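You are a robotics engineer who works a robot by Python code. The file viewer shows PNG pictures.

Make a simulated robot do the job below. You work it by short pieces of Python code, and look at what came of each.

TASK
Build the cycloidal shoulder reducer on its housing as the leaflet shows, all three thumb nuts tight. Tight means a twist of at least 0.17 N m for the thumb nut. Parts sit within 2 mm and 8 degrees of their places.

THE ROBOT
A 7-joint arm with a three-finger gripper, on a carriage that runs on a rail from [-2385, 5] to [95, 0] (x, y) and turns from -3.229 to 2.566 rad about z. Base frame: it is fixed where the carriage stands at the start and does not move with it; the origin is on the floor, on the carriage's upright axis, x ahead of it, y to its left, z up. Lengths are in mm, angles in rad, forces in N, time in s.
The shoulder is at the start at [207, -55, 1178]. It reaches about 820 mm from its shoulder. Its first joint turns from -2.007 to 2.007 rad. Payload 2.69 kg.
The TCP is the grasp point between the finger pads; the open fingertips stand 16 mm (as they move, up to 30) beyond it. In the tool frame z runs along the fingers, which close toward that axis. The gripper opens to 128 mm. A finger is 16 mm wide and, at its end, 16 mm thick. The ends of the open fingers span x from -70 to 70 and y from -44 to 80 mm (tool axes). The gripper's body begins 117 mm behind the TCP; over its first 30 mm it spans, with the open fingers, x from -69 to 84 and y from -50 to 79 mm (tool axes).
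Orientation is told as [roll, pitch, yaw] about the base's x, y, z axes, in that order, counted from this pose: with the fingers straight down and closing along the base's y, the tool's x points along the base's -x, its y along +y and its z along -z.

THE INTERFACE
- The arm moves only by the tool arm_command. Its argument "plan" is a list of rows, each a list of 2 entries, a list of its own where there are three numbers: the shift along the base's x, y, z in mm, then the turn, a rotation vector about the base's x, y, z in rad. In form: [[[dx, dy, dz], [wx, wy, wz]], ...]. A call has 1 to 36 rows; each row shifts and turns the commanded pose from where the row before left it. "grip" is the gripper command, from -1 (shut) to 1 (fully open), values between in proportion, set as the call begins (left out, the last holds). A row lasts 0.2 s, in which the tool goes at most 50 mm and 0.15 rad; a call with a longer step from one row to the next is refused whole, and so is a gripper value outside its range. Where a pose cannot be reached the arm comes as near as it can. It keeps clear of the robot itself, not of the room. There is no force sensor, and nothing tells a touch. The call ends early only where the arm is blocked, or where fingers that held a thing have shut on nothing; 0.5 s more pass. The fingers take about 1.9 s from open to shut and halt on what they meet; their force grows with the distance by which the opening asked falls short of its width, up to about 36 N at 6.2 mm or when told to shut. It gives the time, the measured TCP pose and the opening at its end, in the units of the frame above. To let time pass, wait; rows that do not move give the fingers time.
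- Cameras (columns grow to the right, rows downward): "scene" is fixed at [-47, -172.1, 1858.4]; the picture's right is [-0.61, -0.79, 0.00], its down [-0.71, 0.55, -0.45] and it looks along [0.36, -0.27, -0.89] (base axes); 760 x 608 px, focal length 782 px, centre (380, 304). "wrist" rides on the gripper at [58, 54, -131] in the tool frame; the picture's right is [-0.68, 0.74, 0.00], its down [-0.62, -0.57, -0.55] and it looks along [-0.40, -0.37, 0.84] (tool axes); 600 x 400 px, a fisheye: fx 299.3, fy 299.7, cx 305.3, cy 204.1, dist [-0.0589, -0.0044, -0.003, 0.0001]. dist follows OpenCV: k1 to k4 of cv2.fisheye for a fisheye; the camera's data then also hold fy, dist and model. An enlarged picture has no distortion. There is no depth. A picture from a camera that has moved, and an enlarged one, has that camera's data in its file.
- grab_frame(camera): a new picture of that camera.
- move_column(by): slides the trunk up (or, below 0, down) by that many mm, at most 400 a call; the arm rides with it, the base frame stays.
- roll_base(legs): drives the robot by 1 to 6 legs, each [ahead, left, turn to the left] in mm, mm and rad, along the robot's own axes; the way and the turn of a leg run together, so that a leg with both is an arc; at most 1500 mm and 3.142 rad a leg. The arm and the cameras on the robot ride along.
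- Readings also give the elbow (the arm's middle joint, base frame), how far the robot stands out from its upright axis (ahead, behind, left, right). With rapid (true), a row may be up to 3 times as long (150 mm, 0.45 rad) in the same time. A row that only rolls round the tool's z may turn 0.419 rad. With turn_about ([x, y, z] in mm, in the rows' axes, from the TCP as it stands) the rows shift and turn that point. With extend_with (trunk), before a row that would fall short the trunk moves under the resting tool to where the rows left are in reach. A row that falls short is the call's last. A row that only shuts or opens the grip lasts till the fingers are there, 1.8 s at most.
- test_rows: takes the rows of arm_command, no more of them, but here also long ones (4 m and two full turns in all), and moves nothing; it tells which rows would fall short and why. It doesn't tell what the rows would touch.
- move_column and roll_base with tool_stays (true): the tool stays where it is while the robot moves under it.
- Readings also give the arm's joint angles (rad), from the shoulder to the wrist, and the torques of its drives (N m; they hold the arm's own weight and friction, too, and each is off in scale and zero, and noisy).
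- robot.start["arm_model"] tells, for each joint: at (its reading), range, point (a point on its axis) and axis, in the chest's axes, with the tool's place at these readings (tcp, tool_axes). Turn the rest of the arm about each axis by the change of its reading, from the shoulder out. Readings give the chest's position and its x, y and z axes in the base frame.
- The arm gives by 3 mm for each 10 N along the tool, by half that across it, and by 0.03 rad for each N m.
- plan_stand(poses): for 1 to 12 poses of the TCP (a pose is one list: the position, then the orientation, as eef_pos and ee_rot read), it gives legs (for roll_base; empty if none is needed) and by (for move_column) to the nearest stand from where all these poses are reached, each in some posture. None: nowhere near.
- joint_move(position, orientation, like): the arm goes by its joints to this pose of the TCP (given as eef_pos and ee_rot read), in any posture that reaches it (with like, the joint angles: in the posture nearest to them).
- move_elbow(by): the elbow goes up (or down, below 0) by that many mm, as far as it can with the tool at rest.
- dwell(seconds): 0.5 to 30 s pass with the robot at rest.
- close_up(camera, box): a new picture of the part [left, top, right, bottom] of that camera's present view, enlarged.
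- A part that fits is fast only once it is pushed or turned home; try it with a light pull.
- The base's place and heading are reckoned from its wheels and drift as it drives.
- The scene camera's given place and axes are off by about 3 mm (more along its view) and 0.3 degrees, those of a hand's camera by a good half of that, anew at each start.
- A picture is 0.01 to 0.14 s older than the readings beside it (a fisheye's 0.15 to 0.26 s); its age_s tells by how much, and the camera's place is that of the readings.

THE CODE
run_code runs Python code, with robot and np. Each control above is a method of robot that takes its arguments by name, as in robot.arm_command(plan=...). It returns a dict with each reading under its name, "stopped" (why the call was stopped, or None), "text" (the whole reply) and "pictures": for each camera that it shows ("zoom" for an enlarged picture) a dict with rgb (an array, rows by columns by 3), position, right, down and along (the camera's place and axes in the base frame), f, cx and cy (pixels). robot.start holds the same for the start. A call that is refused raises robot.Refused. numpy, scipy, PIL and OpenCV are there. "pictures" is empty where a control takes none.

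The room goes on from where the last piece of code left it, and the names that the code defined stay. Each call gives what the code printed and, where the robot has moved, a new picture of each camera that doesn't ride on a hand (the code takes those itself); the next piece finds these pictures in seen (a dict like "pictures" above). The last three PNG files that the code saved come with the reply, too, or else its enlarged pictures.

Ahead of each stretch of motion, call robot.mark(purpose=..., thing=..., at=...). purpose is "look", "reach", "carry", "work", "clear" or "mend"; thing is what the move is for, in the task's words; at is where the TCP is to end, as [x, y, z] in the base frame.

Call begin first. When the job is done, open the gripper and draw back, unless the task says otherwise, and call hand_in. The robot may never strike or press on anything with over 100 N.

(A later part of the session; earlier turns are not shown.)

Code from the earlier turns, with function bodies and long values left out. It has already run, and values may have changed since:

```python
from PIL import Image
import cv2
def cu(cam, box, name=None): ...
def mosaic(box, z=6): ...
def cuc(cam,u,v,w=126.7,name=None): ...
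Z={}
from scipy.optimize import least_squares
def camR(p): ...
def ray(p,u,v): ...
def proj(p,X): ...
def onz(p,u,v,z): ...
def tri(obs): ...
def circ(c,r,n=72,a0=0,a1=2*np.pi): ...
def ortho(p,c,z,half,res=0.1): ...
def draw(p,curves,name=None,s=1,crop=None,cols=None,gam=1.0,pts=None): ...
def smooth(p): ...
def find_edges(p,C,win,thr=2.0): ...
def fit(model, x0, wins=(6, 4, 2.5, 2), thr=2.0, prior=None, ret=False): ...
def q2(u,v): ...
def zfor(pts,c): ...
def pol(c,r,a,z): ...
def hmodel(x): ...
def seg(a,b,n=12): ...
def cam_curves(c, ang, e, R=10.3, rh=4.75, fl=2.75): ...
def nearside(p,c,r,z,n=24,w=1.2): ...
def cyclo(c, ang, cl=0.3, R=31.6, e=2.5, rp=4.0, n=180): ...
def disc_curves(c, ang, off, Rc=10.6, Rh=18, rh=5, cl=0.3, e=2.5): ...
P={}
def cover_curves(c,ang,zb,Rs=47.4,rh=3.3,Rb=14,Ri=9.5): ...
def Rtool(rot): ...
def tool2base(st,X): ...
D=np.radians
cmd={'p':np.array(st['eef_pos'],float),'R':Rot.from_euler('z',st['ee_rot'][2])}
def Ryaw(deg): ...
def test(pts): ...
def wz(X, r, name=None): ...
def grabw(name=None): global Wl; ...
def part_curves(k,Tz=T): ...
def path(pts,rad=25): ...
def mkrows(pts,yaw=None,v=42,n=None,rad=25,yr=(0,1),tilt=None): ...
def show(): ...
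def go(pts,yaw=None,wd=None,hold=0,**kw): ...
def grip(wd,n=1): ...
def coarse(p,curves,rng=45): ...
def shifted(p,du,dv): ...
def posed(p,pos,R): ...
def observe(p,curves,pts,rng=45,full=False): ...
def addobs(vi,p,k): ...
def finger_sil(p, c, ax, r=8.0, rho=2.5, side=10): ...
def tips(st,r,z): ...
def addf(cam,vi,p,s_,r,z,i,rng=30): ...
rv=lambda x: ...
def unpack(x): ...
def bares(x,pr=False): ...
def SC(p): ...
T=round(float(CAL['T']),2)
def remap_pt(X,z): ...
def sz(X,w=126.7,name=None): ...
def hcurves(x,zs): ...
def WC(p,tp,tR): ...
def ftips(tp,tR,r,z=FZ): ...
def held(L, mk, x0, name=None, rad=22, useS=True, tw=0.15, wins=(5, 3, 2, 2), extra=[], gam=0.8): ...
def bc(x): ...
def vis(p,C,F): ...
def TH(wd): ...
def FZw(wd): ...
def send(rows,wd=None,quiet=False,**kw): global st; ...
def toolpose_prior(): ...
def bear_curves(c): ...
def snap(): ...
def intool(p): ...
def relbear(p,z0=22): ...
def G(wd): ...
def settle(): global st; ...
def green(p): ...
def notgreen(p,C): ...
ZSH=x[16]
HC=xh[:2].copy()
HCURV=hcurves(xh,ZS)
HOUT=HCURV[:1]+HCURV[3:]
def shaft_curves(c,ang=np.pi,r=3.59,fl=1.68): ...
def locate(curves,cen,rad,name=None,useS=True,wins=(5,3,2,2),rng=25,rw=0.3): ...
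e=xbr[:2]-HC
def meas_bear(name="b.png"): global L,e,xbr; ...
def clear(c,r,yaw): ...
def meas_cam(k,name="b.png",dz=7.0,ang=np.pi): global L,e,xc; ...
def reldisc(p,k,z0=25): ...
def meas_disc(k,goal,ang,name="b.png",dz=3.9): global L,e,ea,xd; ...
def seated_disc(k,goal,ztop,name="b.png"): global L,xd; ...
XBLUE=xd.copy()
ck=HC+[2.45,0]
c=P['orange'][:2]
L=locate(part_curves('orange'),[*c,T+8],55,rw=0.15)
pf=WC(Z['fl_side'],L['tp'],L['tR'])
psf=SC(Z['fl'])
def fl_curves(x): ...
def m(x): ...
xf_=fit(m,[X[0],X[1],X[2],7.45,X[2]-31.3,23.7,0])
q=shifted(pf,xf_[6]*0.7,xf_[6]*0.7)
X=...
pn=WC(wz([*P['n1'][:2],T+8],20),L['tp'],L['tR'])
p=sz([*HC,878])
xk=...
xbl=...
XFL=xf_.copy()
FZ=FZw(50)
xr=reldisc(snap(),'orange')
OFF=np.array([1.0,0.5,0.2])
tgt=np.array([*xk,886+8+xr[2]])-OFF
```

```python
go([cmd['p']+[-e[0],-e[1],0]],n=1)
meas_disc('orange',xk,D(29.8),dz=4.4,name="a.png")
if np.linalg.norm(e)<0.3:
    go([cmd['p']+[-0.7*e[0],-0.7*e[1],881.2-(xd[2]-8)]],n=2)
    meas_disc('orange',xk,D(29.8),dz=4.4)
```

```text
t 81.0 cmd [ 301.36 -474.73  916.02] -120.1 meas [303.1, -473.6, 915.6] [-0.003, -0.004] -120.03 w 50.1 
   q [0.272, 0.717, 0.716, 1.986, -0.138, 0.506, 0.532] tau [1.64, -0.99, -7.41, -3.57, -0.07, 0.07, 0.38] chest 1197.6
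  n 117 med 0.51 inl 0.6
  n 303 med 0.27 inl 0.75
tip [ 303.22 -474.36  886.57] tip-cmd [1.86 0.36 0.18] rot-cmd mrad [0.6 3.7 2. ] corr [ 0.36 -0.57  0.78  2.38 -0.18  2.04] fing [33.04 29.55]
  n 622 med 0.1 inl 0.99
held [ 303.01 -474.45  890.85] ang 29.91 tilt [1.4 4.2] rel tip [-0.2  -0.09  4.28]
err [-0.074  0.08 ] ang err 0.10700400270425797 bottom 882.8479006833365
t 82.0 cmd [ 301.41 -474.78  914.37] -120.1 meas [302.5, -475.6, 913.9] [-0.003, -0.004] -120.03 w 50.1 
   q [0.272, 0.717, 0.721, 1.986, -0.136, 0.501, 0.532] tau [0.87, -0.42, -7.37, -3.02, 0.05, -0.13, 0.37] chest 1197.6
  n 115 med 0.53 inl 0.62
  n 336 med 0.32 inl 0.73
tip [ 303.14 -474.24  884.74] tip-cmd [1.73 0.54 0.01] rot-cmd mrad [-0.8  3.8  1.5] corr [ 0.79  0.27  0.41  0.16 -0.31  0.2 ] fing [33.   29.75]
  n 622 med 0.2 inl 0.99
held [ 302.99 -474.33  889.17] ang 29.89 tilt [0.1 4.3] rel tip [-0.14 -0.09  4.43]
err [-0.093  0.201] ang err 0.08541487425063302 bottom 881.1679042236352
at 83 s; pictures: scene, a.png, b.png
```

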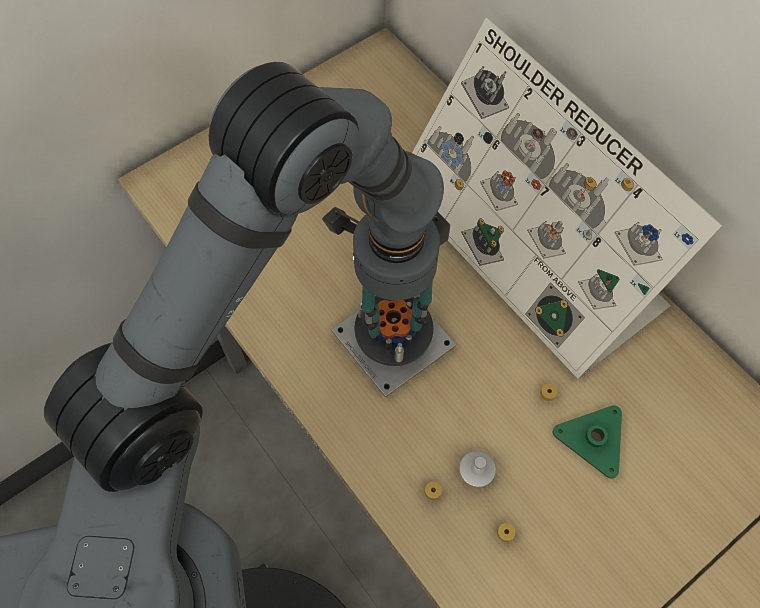

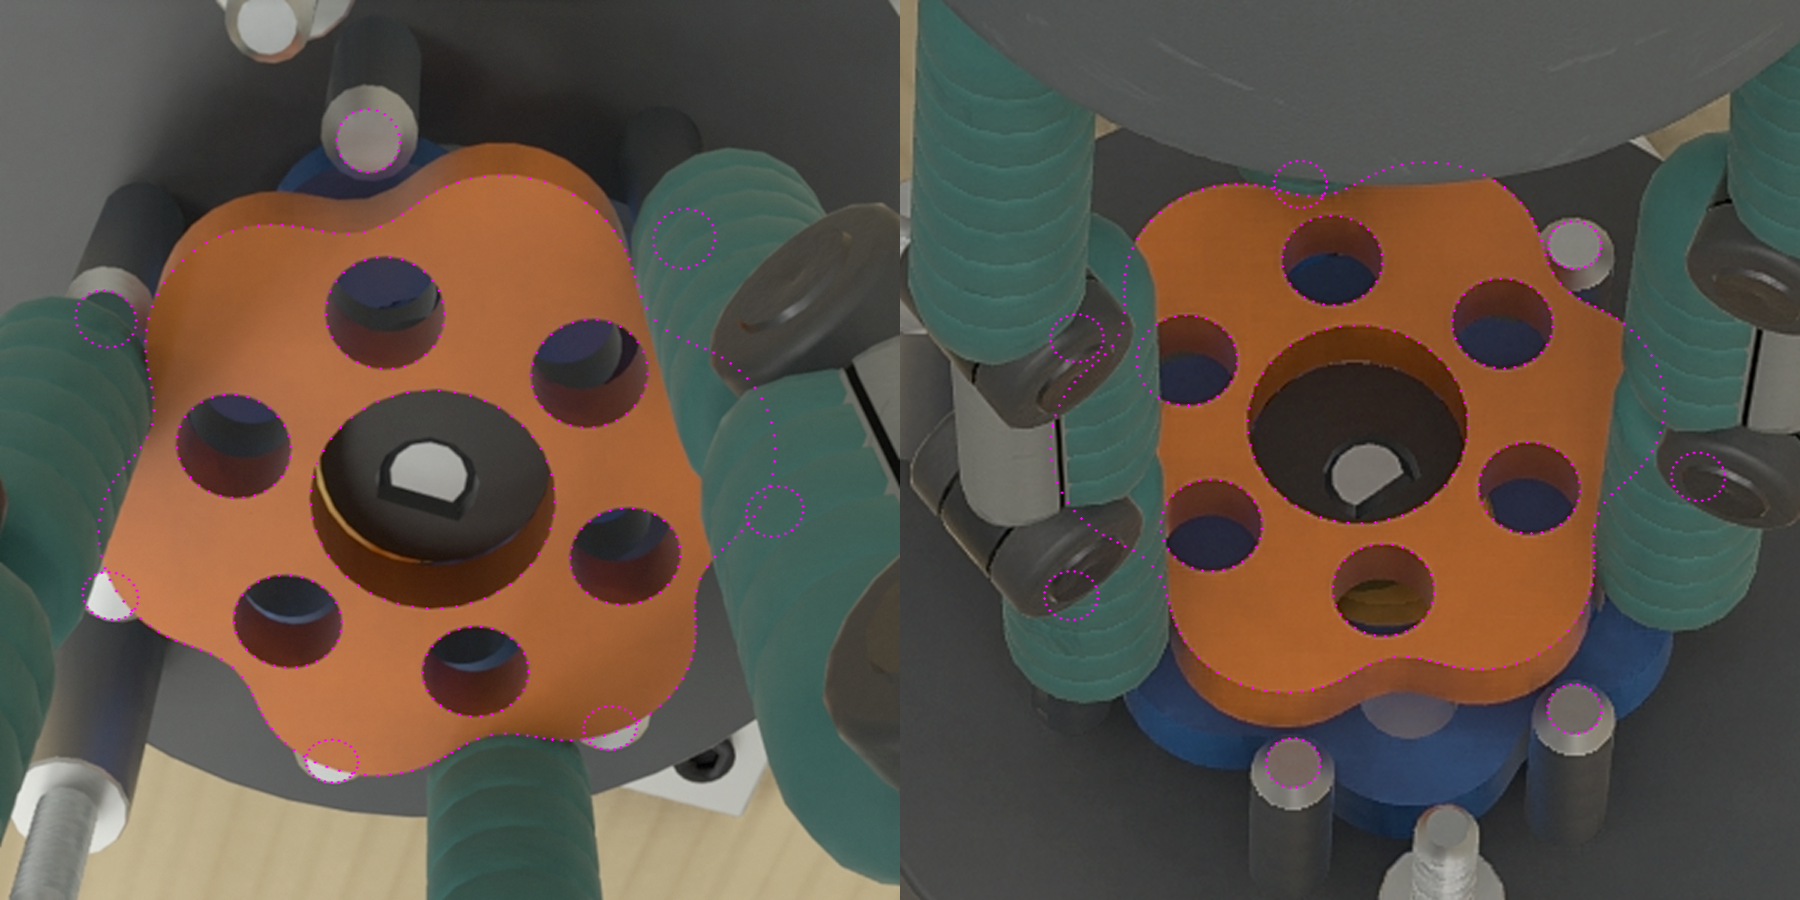

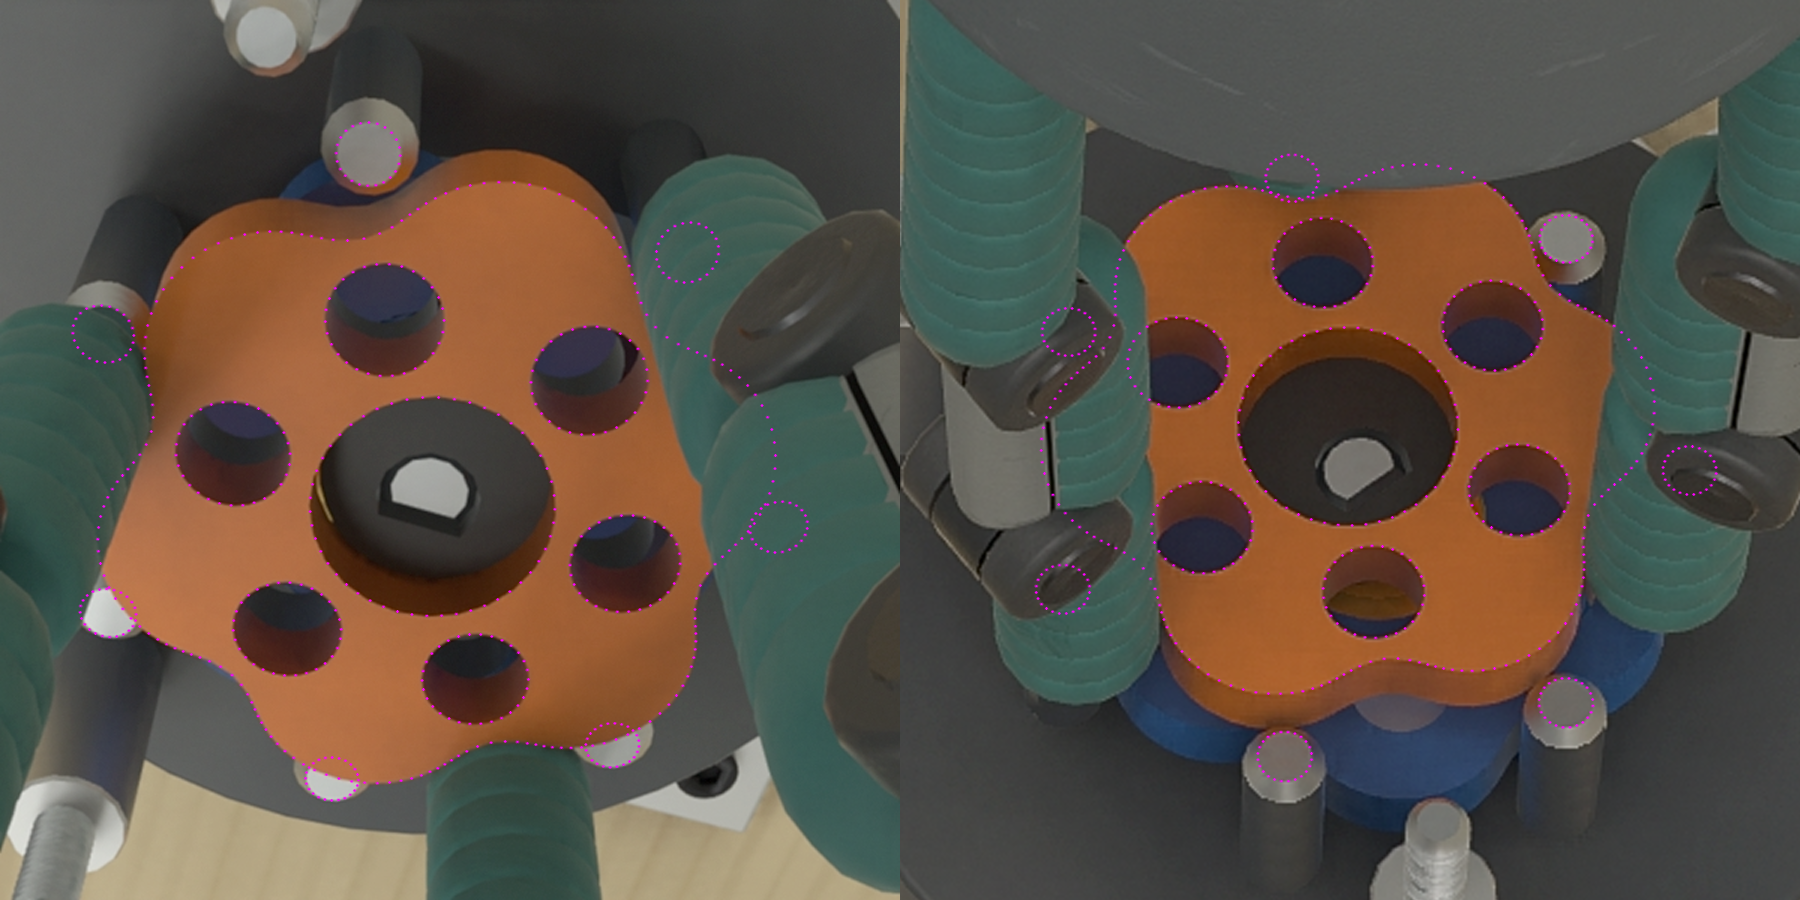

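```python
robot.mark(purpose="clear",thing="orange cycloid disc",at=list(map(float,cmd['p'])))
grip(56,2);seated_disc('orange',xk,882.6)
XOR=xd.copy();print(xd[:2]-HC)
test([([*xk,950],-120),([*XFL[:2],950],-123),([*XFL[:2],880],-123)])
```

```text
t 83.3 cmd [ 301.41 -474.78  914.37] -120.1 meas [302.5, -475.3, 913.9] [-0.003, -0.004] -120.03 w 56.1 
   q [0.272, 0.717, 0.721, 1.986, -0.136, 0.501, 0.532] tau [1.1, -0.54, -7.43, -3.22, -0.01, -0.02, 0.33] chest 1197.6
  n 128 med 0.43 inl 0.69
  n 396 med 0.46 inl 0.68
tip [ 302.92 -474.24  884.27] tip-cmd [ 1.51  0.55 -0.46] rot-cmd mrad [-0.9  5.8  1.2] corr [ 0.57  0.29 -0.06  0.14  1.72 -0.12] fing [36.06 29.44]
  n 731 med 0.17 inl 0.97
held [ 302.89 -474.64  882.68] ang 29.78 tilt [ 0.6 -3.5] rel tip [-0.03 -0.41 -1.6 ]
[ 2.002 -0.176]
every row is in reach
at 84 s; pictures: scene, b.png
```

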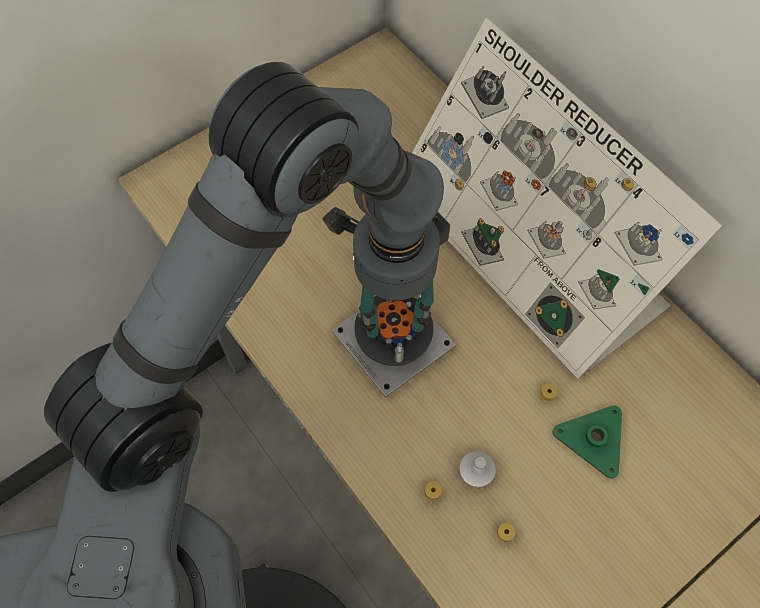

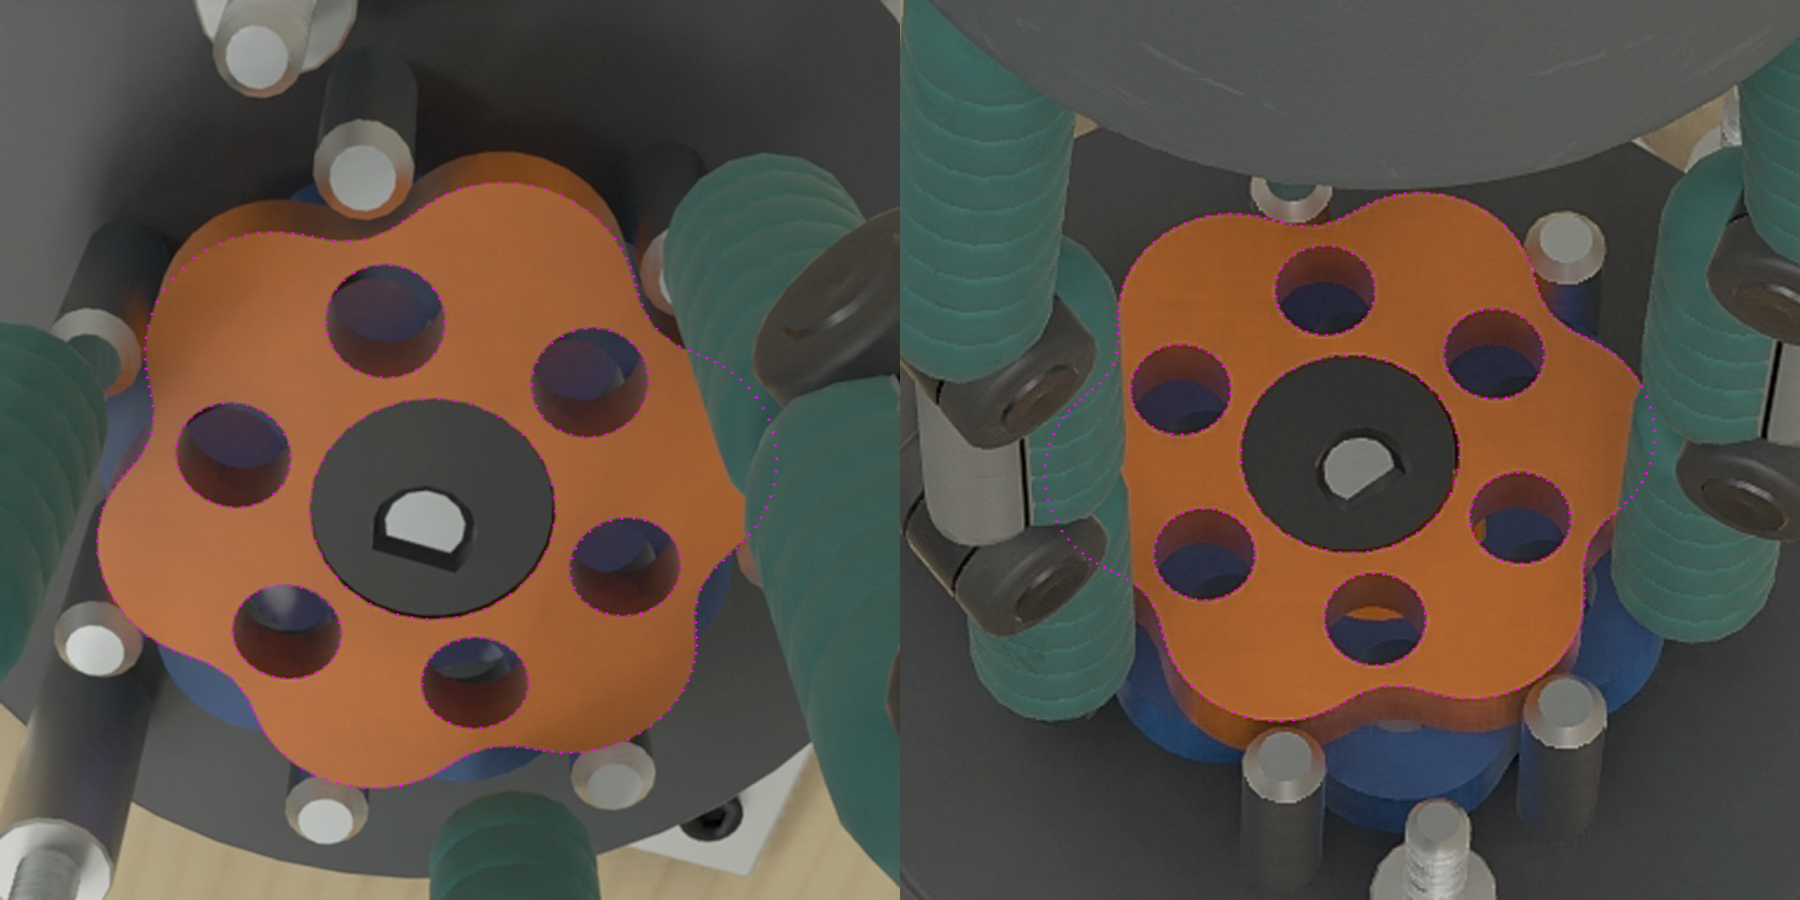

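```python
def cyl_sil(p,c,r,z0,z1,n=12):
    d=np.array(c[:2])-p['position'][:2];d/=np.linalg.norm(d);t=np.array([-d[1],d[0]])
    return [seg([*(c[:2]+s*r*t),z0],[*(c[:2]+s*r*t),z1],n) for s in (1,-1)]
qf_=shifted(pf,XFL[6]*0.7,XFL[6]*0.7)
mp=lambda x:[(qf_,C) for k,z1 in ((0,6.5),(-1,7),(-2,3.5)) for C in cyl_sil(qf_,pol(XFL,17.95,x[0]+k*np.pi/3,0),x[1],T+1.3,T+z1)]
xp=fit(mp,[D(26.6),2],wins=(3,2,2),thr=1);print(np.degrees(xp[0]),xp[1])
c=XFL[:2];FZ=FZw(32)
robot.mark(purpose="reach",thing="output flange",at=[float(c[0]),float(c[1]),875.0])
o=np.array([1.0,-0.3])
go([[*cmd['p'][:2],950],[*(c-o),945],[*(c-o),879]],yaw=-123,wd=32,rad=22,v=38);settle()
L=locate(fl_curves(XFL),[*c,T+30],40,"a.png",rw=0.15)
print(L['tip'][:2]-c)
p=sz([*HC,878])
xo=fit(lambda x:[(p,l) for l in disc_curves([x[0],x[1],882.6],x[2],0,*P['orange'][3:])],[*XOR[:2],XOR[3]],wins=(3,2,2));print(xo[:2]-HC,np.degrees(xo[2]))
```

```text
n 58 med 0.22 inl 0.98
27.454100949880647 2.0424130718282023
t 86.5 cmd [  77.37 -441.    879.  ] -123.0 meas [79.8, -438.9, 876.6] [0.0, -0.004] -122.84 w 32.0 
   q [0.606, 0.979, 0.778, 2.161, -0.059, 0.23, 0.051] tau [1.11, -0.3, -6.94, -1.37, 0.12, -0.11, 0.27] chest 1197.6
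  n 112 med 0.53 inl 0.62
  n 138 med 0.27 inl 0.84
tip [  80.64 -439.81  846.94] tip-cmd [ 3.27  1.19 -2.62] rot-cmd mrad [-2.6  2.3  0.8] corr [ 0.87 -1.14 -0.53  0.    0.01  0.01] fing [23.96 29.29]
[2.271 1.494]
  n 32 med 0.53 inl 0.53
[ 1.952 -0.608] 29.546785470130317
at 87 s; pictures: scene, a.png
```

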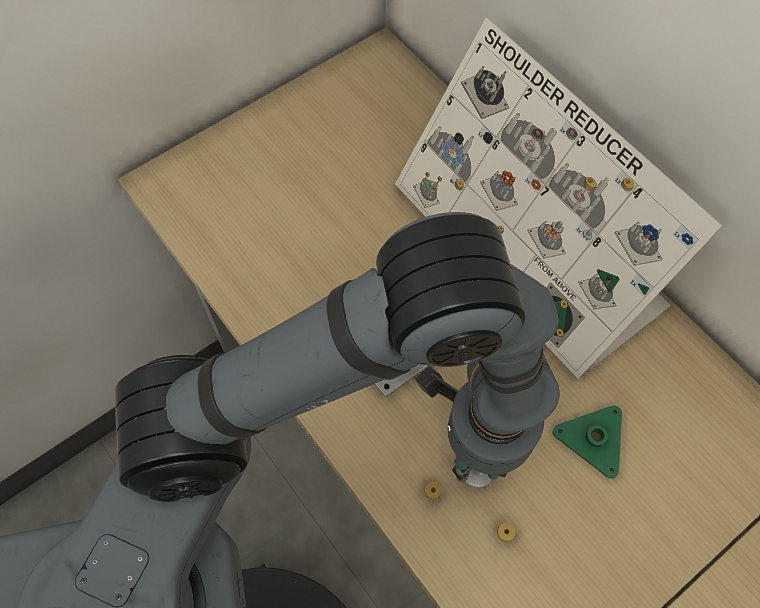

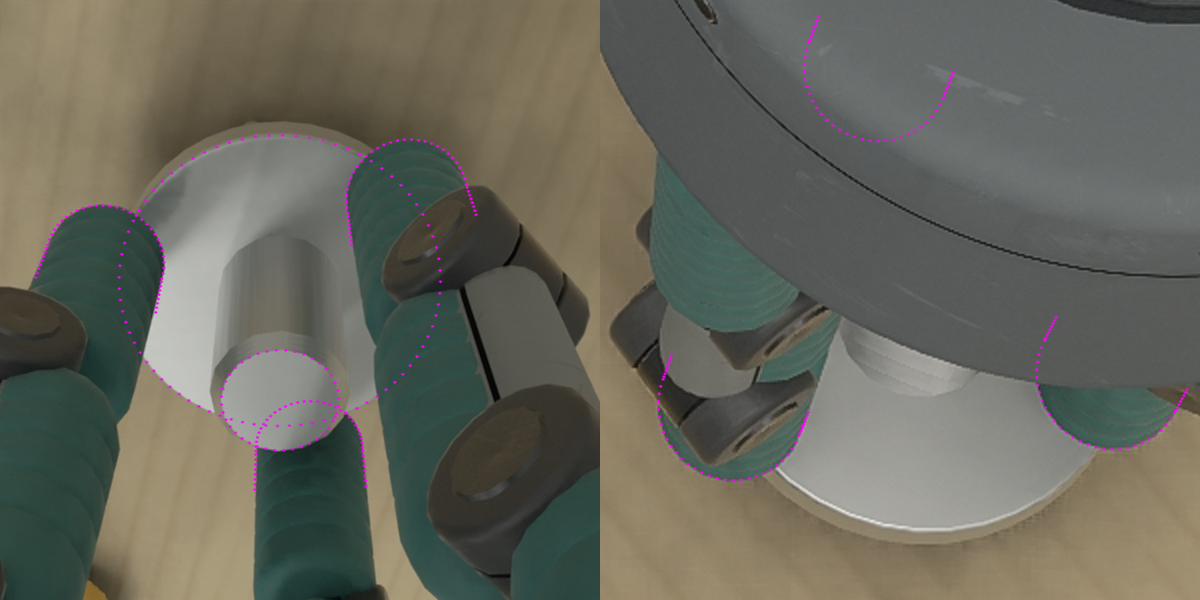

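```python
def polyphase(p,c,r,Ns=(12,14,16,18,20,24),a0=0,a1=2*np.pi,pr=True):
    C=circ(c,r,360,a0,a1);e_,n_,ok=find_edges(p,C,4)
    Q=np.array([onz(p,*uv,c[2]) for uv in e_])[ok]-c;a=np.arctan2(Q[:,1],Q[:,0]);rr=np.hypot(Q[:,0],Q[:,1]);out={}
    for N in Ns:
        A=np.c_[np.ones_like(a),np.cos(a),np.sin(a),np.cos(2*a),np.sin(2*a),np.cos(N*a),np.sin(N*a)]
        k=least_squares(lambda k:A@k-rr,[r,0,0,0,0,0,0],loss='cauchy',f_scale=0.05).x
        out[N]=(round(float(np.hypot(k[5],k[6])),3),round(float(np.degrees(np.arctan2(k[6],k[5]))/N),2))
    if pr: print(out)
    return out
polyphase(psf,np.array([*XFL[:3]]),XFL[3]);polyphase(qf_,np.array([*XFL[:3]]),XFL[3])
pz=WC(wz(XFL[:3],14),L['tp'],L['tR']);polyphase(pz,np.array([*XFL[:3]]),XFL[3])
go([cmd['p']+[-1.9,-1.3,-1.5]],n=1)
grip(15,2);settle();FZ=FZw(18)
L=locate(fl_curves(XFL),[*c,T+30],40,"a.png",rw=0.15)
pz=WC(wz(XFL[:3],14),L['tp'],L['tR'])
x=fit(lambda x:[(pz,circ([x[0],x[1],XFL[2]],x[2],60))],[*XFL[:2],XFL[3]]);print(x);polyphase(pz,np.array([*x[:2],XFL[2]]),x[2])
draw(pz,[circ([x[0],x[1],XFL[2]],x[2],60)],"b.png");
```

```text
{12: (0.002, -12.63), 14: (0.002, -1.02), 16: (0.049, -9.57), 18: (0.0, -8.15), 20: (0.002, 1.68), 24: (0.001, -1.08)}
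{12: (0.008, 11.67), 14: (0.007, -5.43), 16: (0.048, -9.71), 18: (0.002, 9.56), 20: (0.009, -3.06), 24: (0.012, 5.69)}
{12: (0.005, -12.09), 14: (0.009, -3.32), 16: (0.057, -9.62), 18: (0.005, -9.38), 20: (0.008, -4.19), 24: (0.003, 6.25)}
t 87.4 cmd [  75.47 -442.3   877.5 ] -123.0 meas [78.3, -442.8, 875.2] [0.0, -0.004] -122.84 w 32.0 
   q [0.609, 0.976, 0.787, 2.149, -0.061, 0.232, 0.051] tau [1.52, -0.61, -7.68, -1.78, 0.13, 0.04, 0.25] chest 1198.2
t 88.4 cmd [  75.47 -442.3   877.5 ] -123.0 meas [78.2, -442.3, 875.3] [0.0, -0.004] -122.84 w 18.0 
   q [0.611, 0.976, 0.787, 2.149, -0.061, 0.232, 0.051] tau [0.75, -0.84, -7.15, -1.83, -0.15, -0.03, 0.32] chest 1198.2
  n 90 med 0.52 inl 0.59
  n 96 med 0.21 inl 0.75
tip [  78.54 -441.92  846.24] tip-cmd [ 3.08  0.38 -2.78] rot-cmd mrad [-2.6  2.6  2.3] corr [ 0.19 -0.54 -0.01 -0.   -0.    0.  ] fing [16.51 28.23]
  n 50 med 0.52 inl 0.62
[  78.128 -441.918    7.42 ]
{12: (0.006, 10.73), 14: (0.007, 12.11), 16: (0.058, -10.07), 18: (0.023, -6.16), 20: (0.001, 4.0), 24: (0.001, 5.85)}
at 89 s; pictures: scene, a.png, b.png
```

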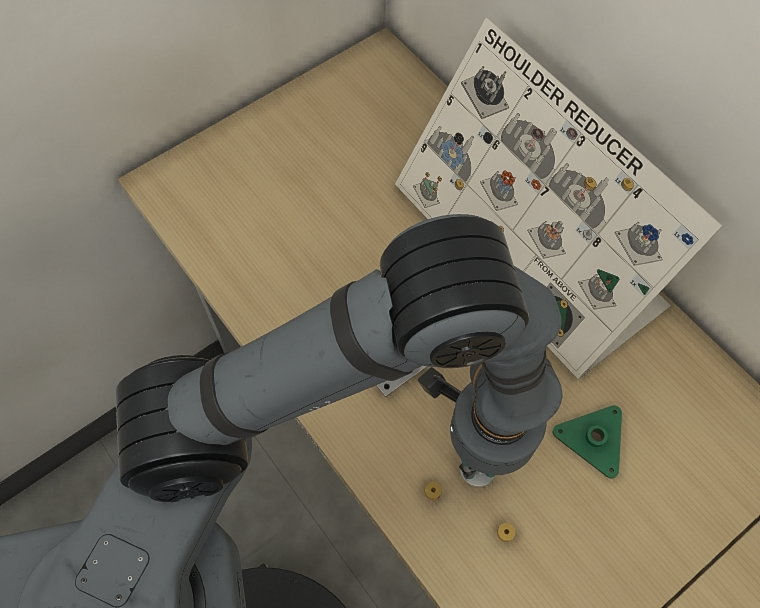

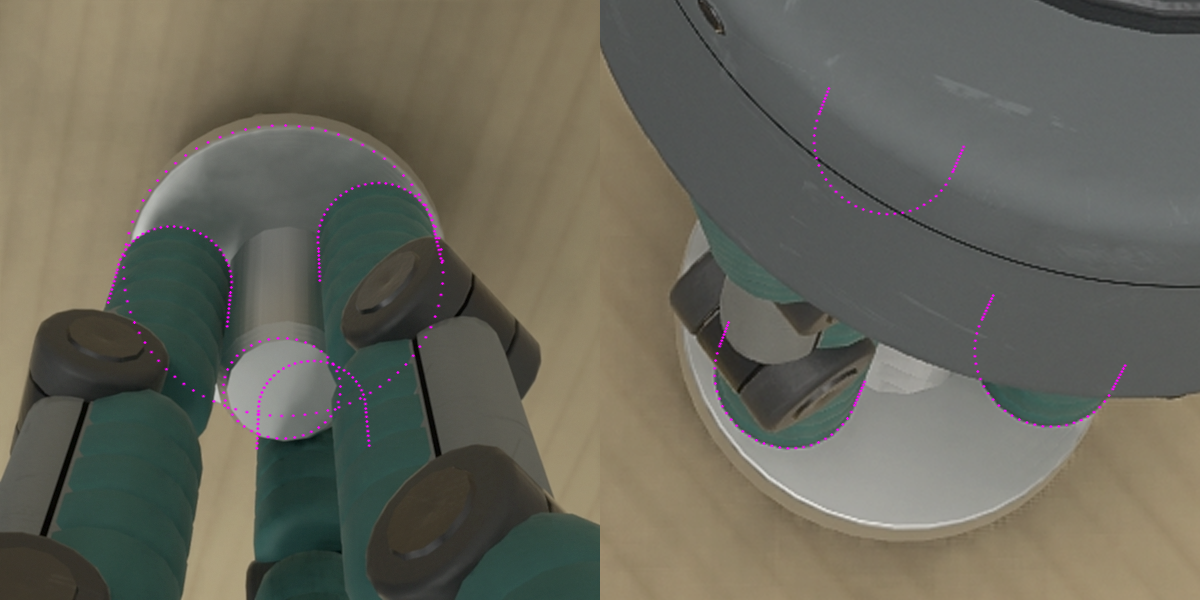

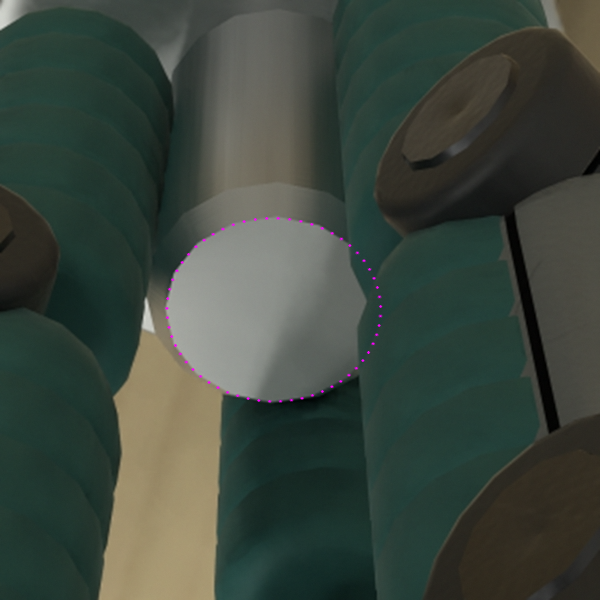

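```python
gf=HC+[-0.18,-0.24]
robot.mark(purpose="carry",thing="output flange",at=[float(gf[0]),float(gf[1]),923.0])
OFF=np.array([1.5,0.5,0.0])
tgt=np.array([*gf,885.8+26.9+FZ])-OFF
go([[*cmd['p'][:2],915],[190,-458,975],[*tgt[:2],975],tgt],yaw=-120.9,rad=25,v=32)
def meas_fl(name="b.png"):
    global L,xl,e,ea
    settle();L=locate(HOUT,[*HC,878],62,"a.png",rw=0.8)
    xl=held(L,lambda c,a:[circ(c,23.66,120),circ(c+[0,0,31.23],7.43,50)],[*(L['tip']+[0,0,-7.5]),0],name,rad=36,extra=HCURV[3:10],wins=(5,3,2,2),tw=0.1)
    bot=xl[:3]+rv([xl[4],xl[5],0])@[0,0,-19.4];top=xl[:3]+rv([xl[4],xl[5],0])@[0,0,31.23]
    pz=WC(wz(top,14),L['tp'],L['tR']);ph=polyphase(pz,top,7.43,Ns=(16,))[16][1];polyphase(L['ps'],top,7.43,Ns=(16,))
    e=bot[:2]-gf;ea=ph+37.5-29.55;print('err',e,'ang err',ea,'pin tips z',bot[2])
meas_fl()
```

```text
t 91.8 cmd [ 299.21 -475.21  941.18] -120.9 meas [298.8, -475.9, 941.9] [0.0, -0.008] -121.18 w 18.0 
   q [0.278, 0.719, 0.642, 1.988, -0.157, 0.585, 0.52] tau [1.34, -0.49, -7.61, -3.45, 0.13, -0.13, 0.28] chest 1198.2
  n 89 med 0.55 inl 0.63
  n 409 med 0.32 inl 0.75
tip [ 300.22 -475.37  912.74] tip-cmd [ 1.01 -0.16  0.04] rot-cmd mrad [-6.  -2.1 -2.8] corr [ 1.02 -0.07 -0.02  0.03 -5.49  1.57] fing [16.51 28.25]
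  n 136 med 0.27 inl 0.74
held [ 300.58 -475.29  905.79] ang 0.0 tilt [ -3.1 -17.5] rel tip [ 0.37  0.08 -6.96]
{16: (0.054, -8.38)}
{16: (0.042, -8.01)}
err [ 0.217 -0.638] ang err -0.43000000000000327 pin tips z 886.3883048542899
at 92 s; pictures: scene, a.png, b.png
```

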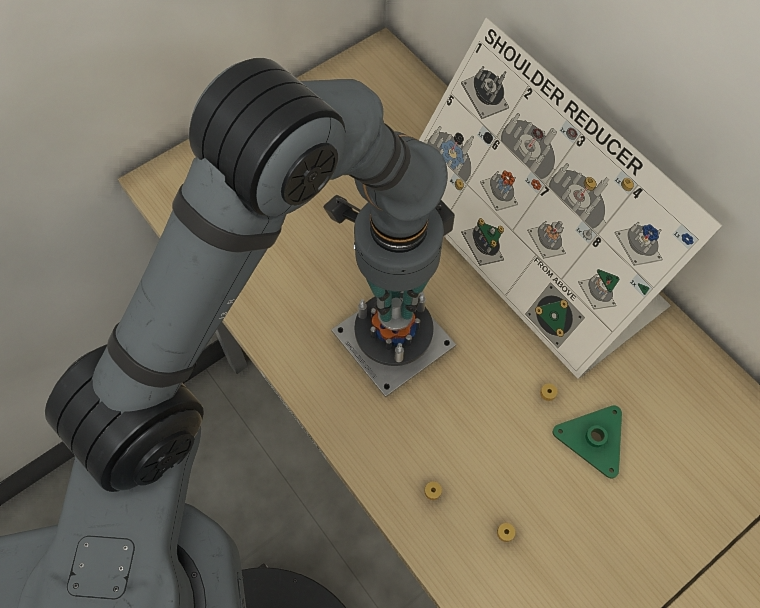

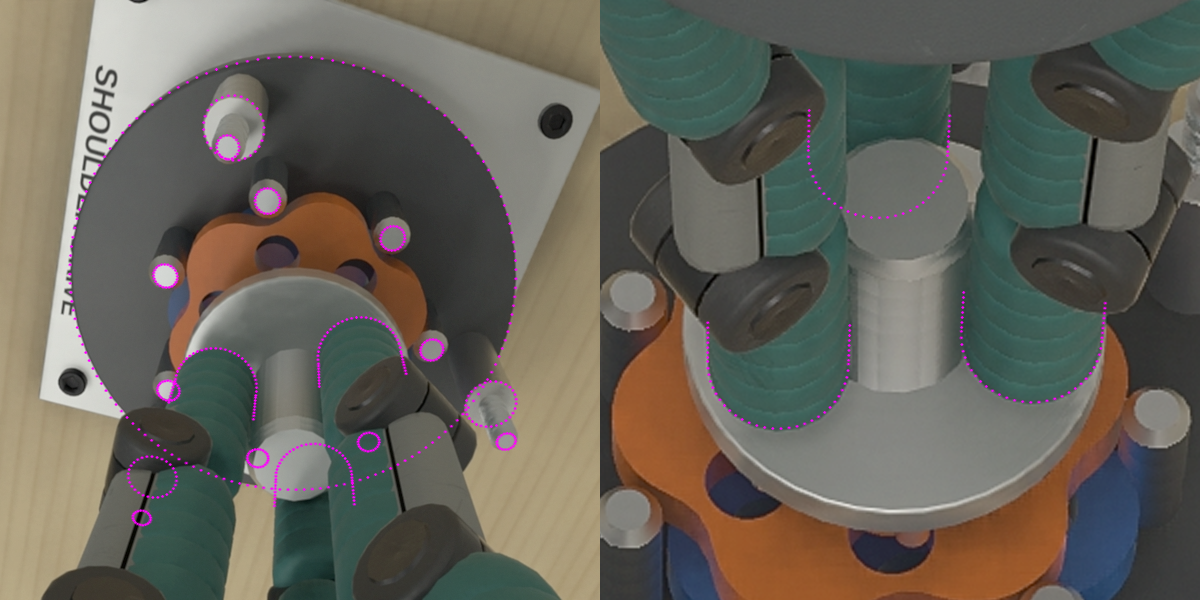

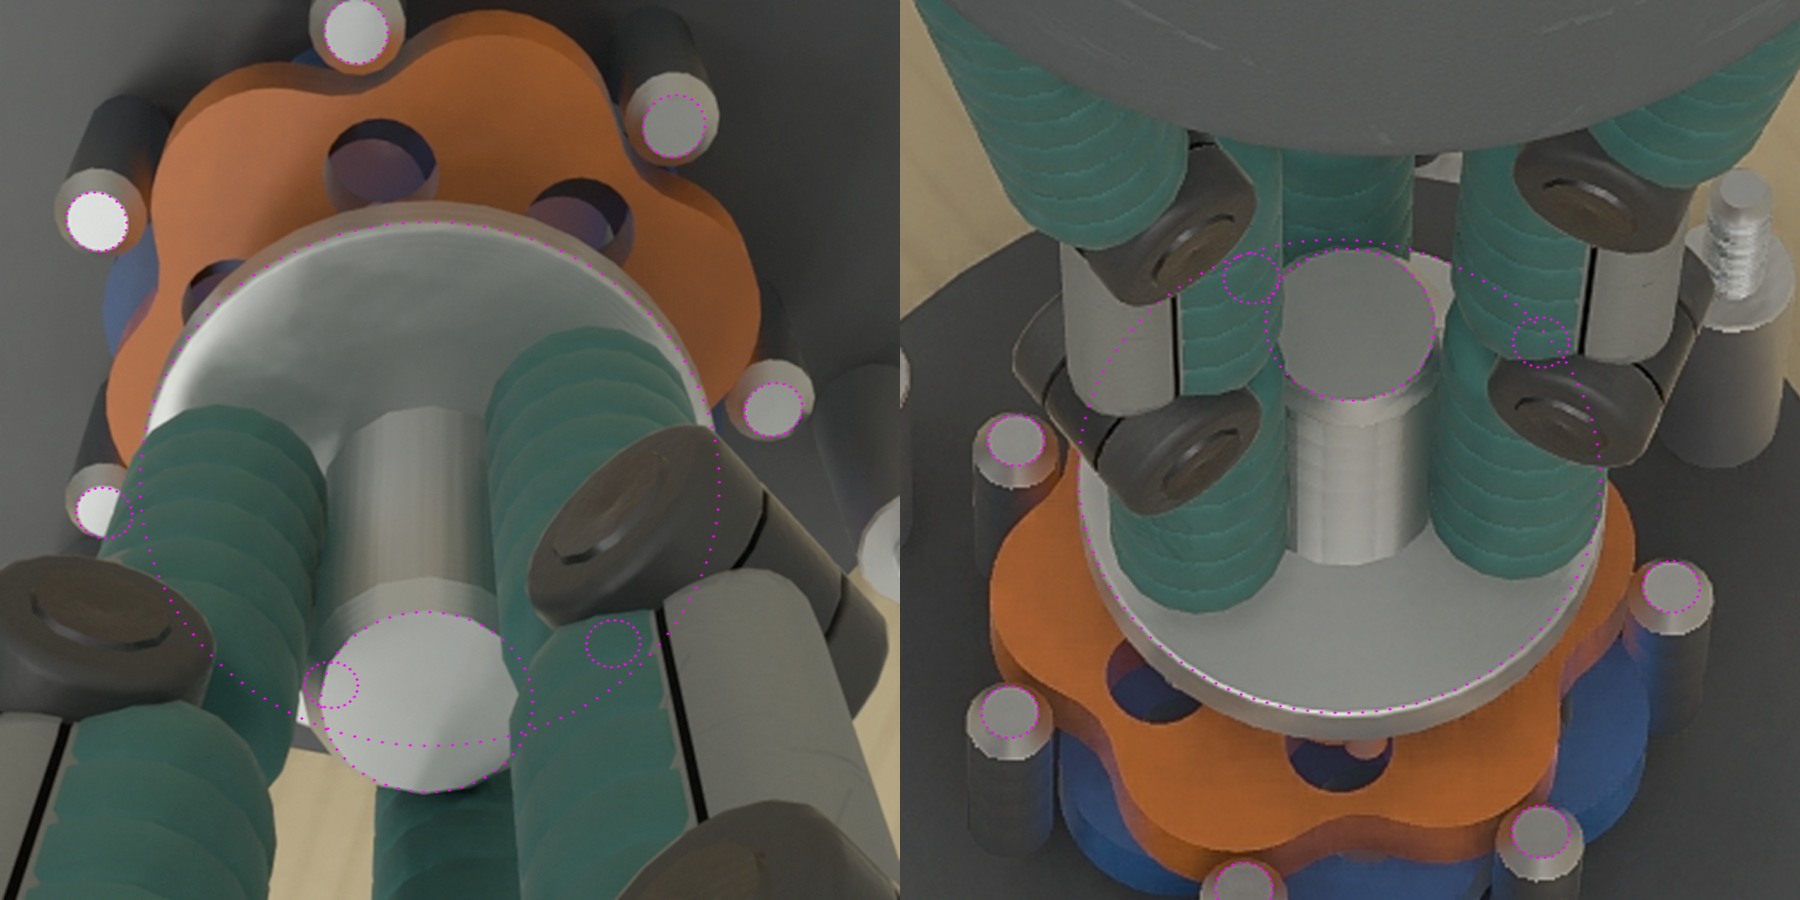

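```python
d=np.array([0.2,0.55,0])
go([cmd['p']+d+[0,0,-2],cmd['p']+d+[0,0,-10]],yaw=cmd['yaw']+0.3,tilt=[0.004,0.004],n=5,rad=1,yr=(0,0.4))
meas_fl()
```

```text
t 93.5 cmd [ 299.41 -474.66  931.18] -120.6 meas [299.8, -473.9, 930.5] [-0.005, -0.007] -120.55 w 18.0 
   q [0.272, 0.717, 0.674, 1.983, -0.164, 0.562, 0.536] tau [0.93, 0.02, -7.55, -3.39, -0.06, -0.17, 0.41] chest 1198.2
  n 87 med 0.56 inl 0.56
  n 410 med 0.26 inl 0.81
tip [ 301.43 -474.29  902.71] tip-cmd [2.02 0.37 0.01] rot-cmd mrad [0.5 8.9 0.8] corr [ 0.96 -0.42  0.26  1.1  -0.79  0.41] fing [16.5  28.25]
  n 138 med 0.42 inl 0.66
held [ 301.64 -474.31  895.38] ang 0.0 tilt [ -1.7 -10.5] rel tip [ 0.21 -0.02 -7.33]
{16: (0.054, -7.6)}
{16: (0.036, -7.12)}
err [1.136 0.363] ang err 0.34999999999999787 pin tips z 875.9807963961632
at 94 s; pictures: scene, a.png, b.png
```

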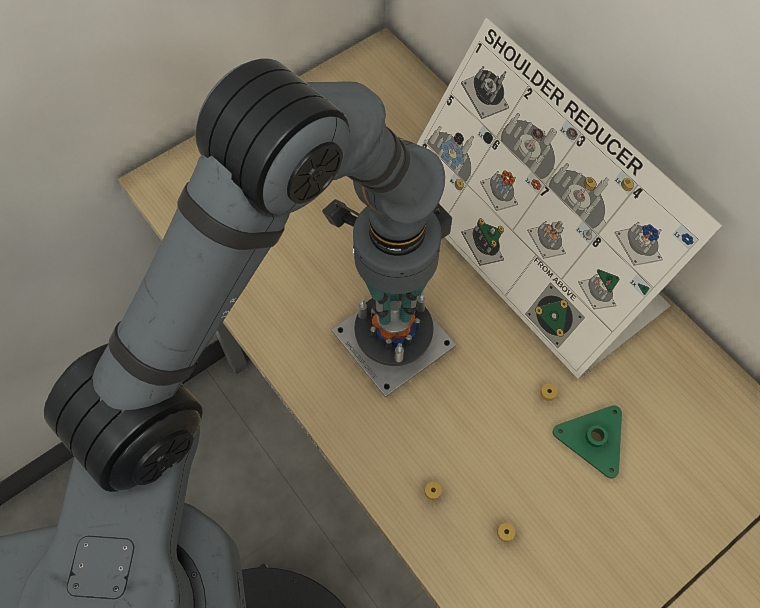

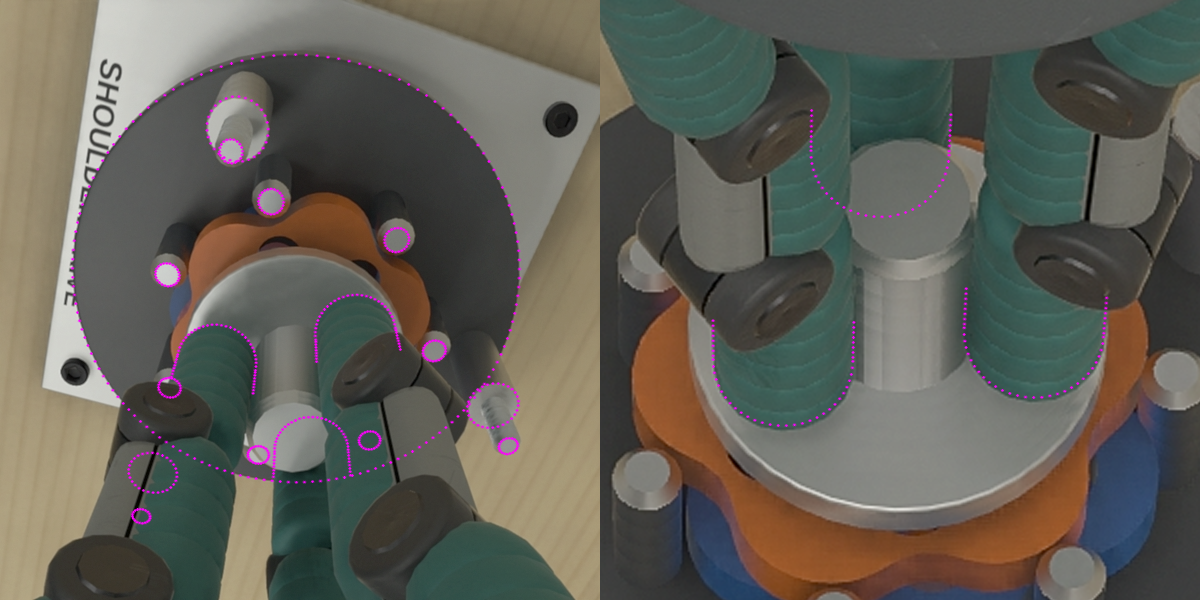

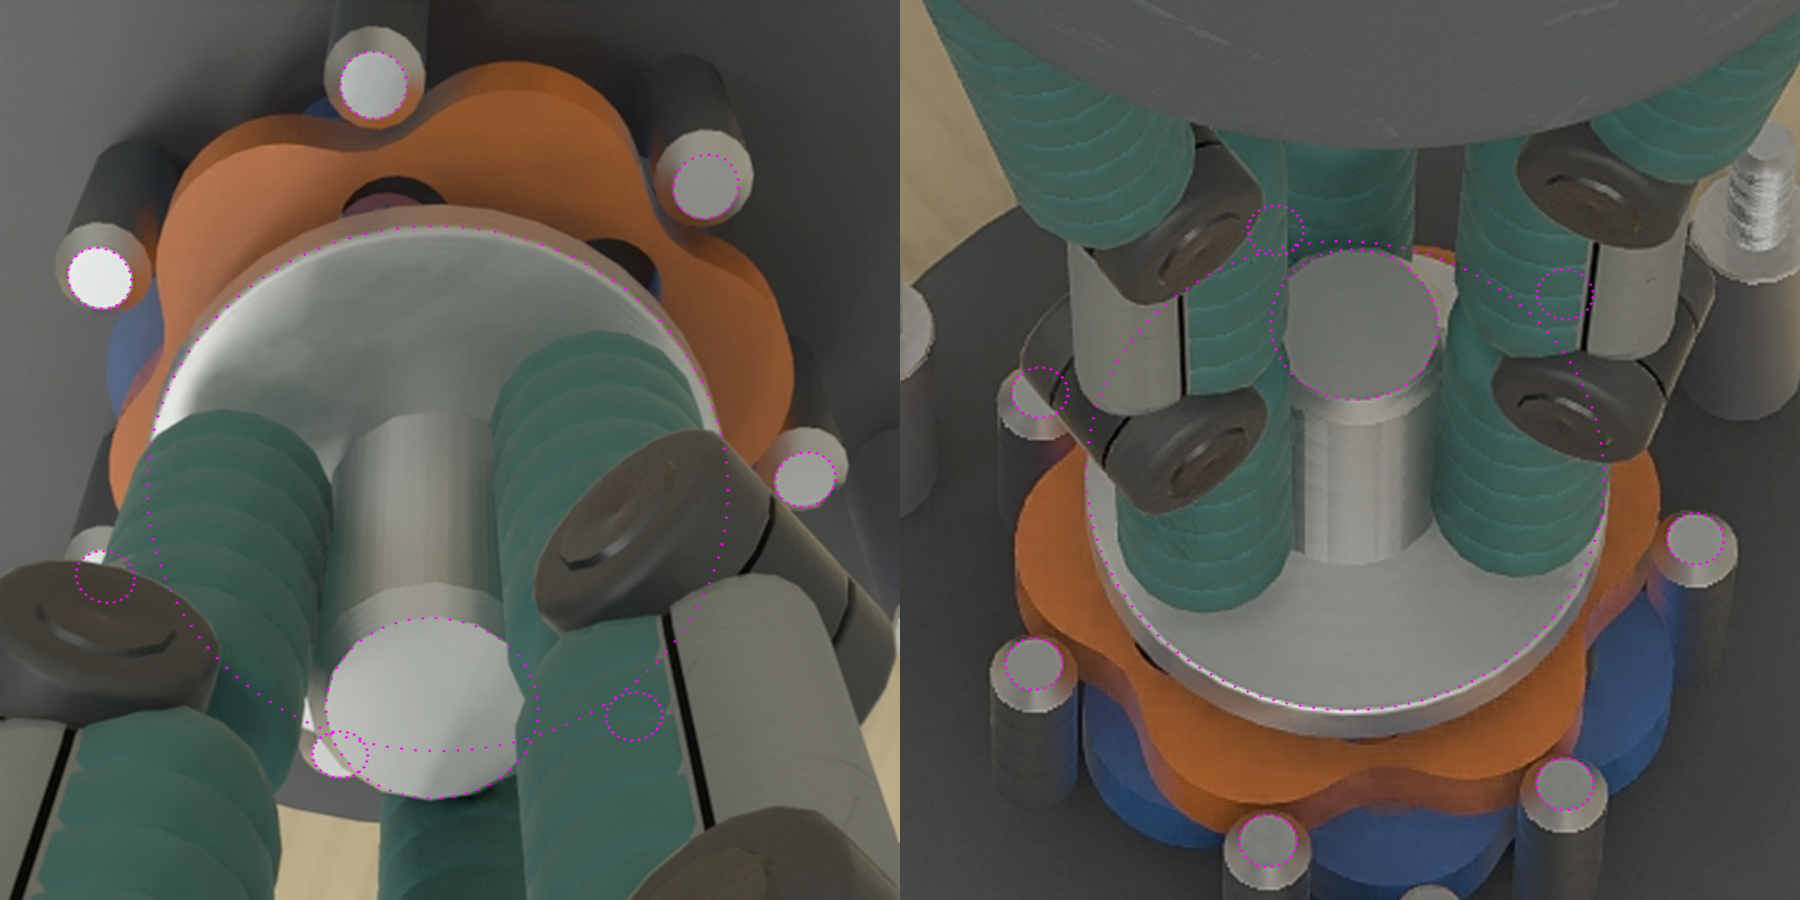

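```python
d=np.array([-1.0,-0.2,0])
send([[list(d),[0,0,0]]]+[[[0,0,z],[0,0,0]] for z in (-1,-2,-2.5,-1.5)])
meas_fl()
```

```text
t 95.3 cmd [ 298.41 -474.86  924.18] -120.6 meas [298.9, -474.3, 923.5] [-0.005, -0.005] -120.49 w 18.0 
   q [0.274, 0.724, 0.693, 1.988, -0.152, 0.534, 0.531] tau [2.94, 0.42, -7.58, -3.25, -0.35, -0.2, 0.26] chest 1198.7
  n 87 med 0.51 inl 0.6
  n 409 med 0.24 inl 0.81
tip [ 299.81 -474.    895.59] tip-cmd [ 1.41  0.86 -0.11] rot-cmd mrad [1.  5.8 1.6] corr [ 1.93  0.11  0.71  1.21 -1.08  0.58] fing [16.51 28.15]
  n 132 med 0.41 inl 0.67
held [ 300.05 -473.96  888.19] ang 0.0 tilt [  1.9 -17. ] rel tip [ 0.24  0.04 -7.4 ]
{16: (0.059, -7.42)}
{16: (0.051, -7.48)}
err [-0.33   0.785] ang err 0.5299999999999976 pin tips z 868.7940478893049
at 96 s; pictures: scene, a.png, b.png
```

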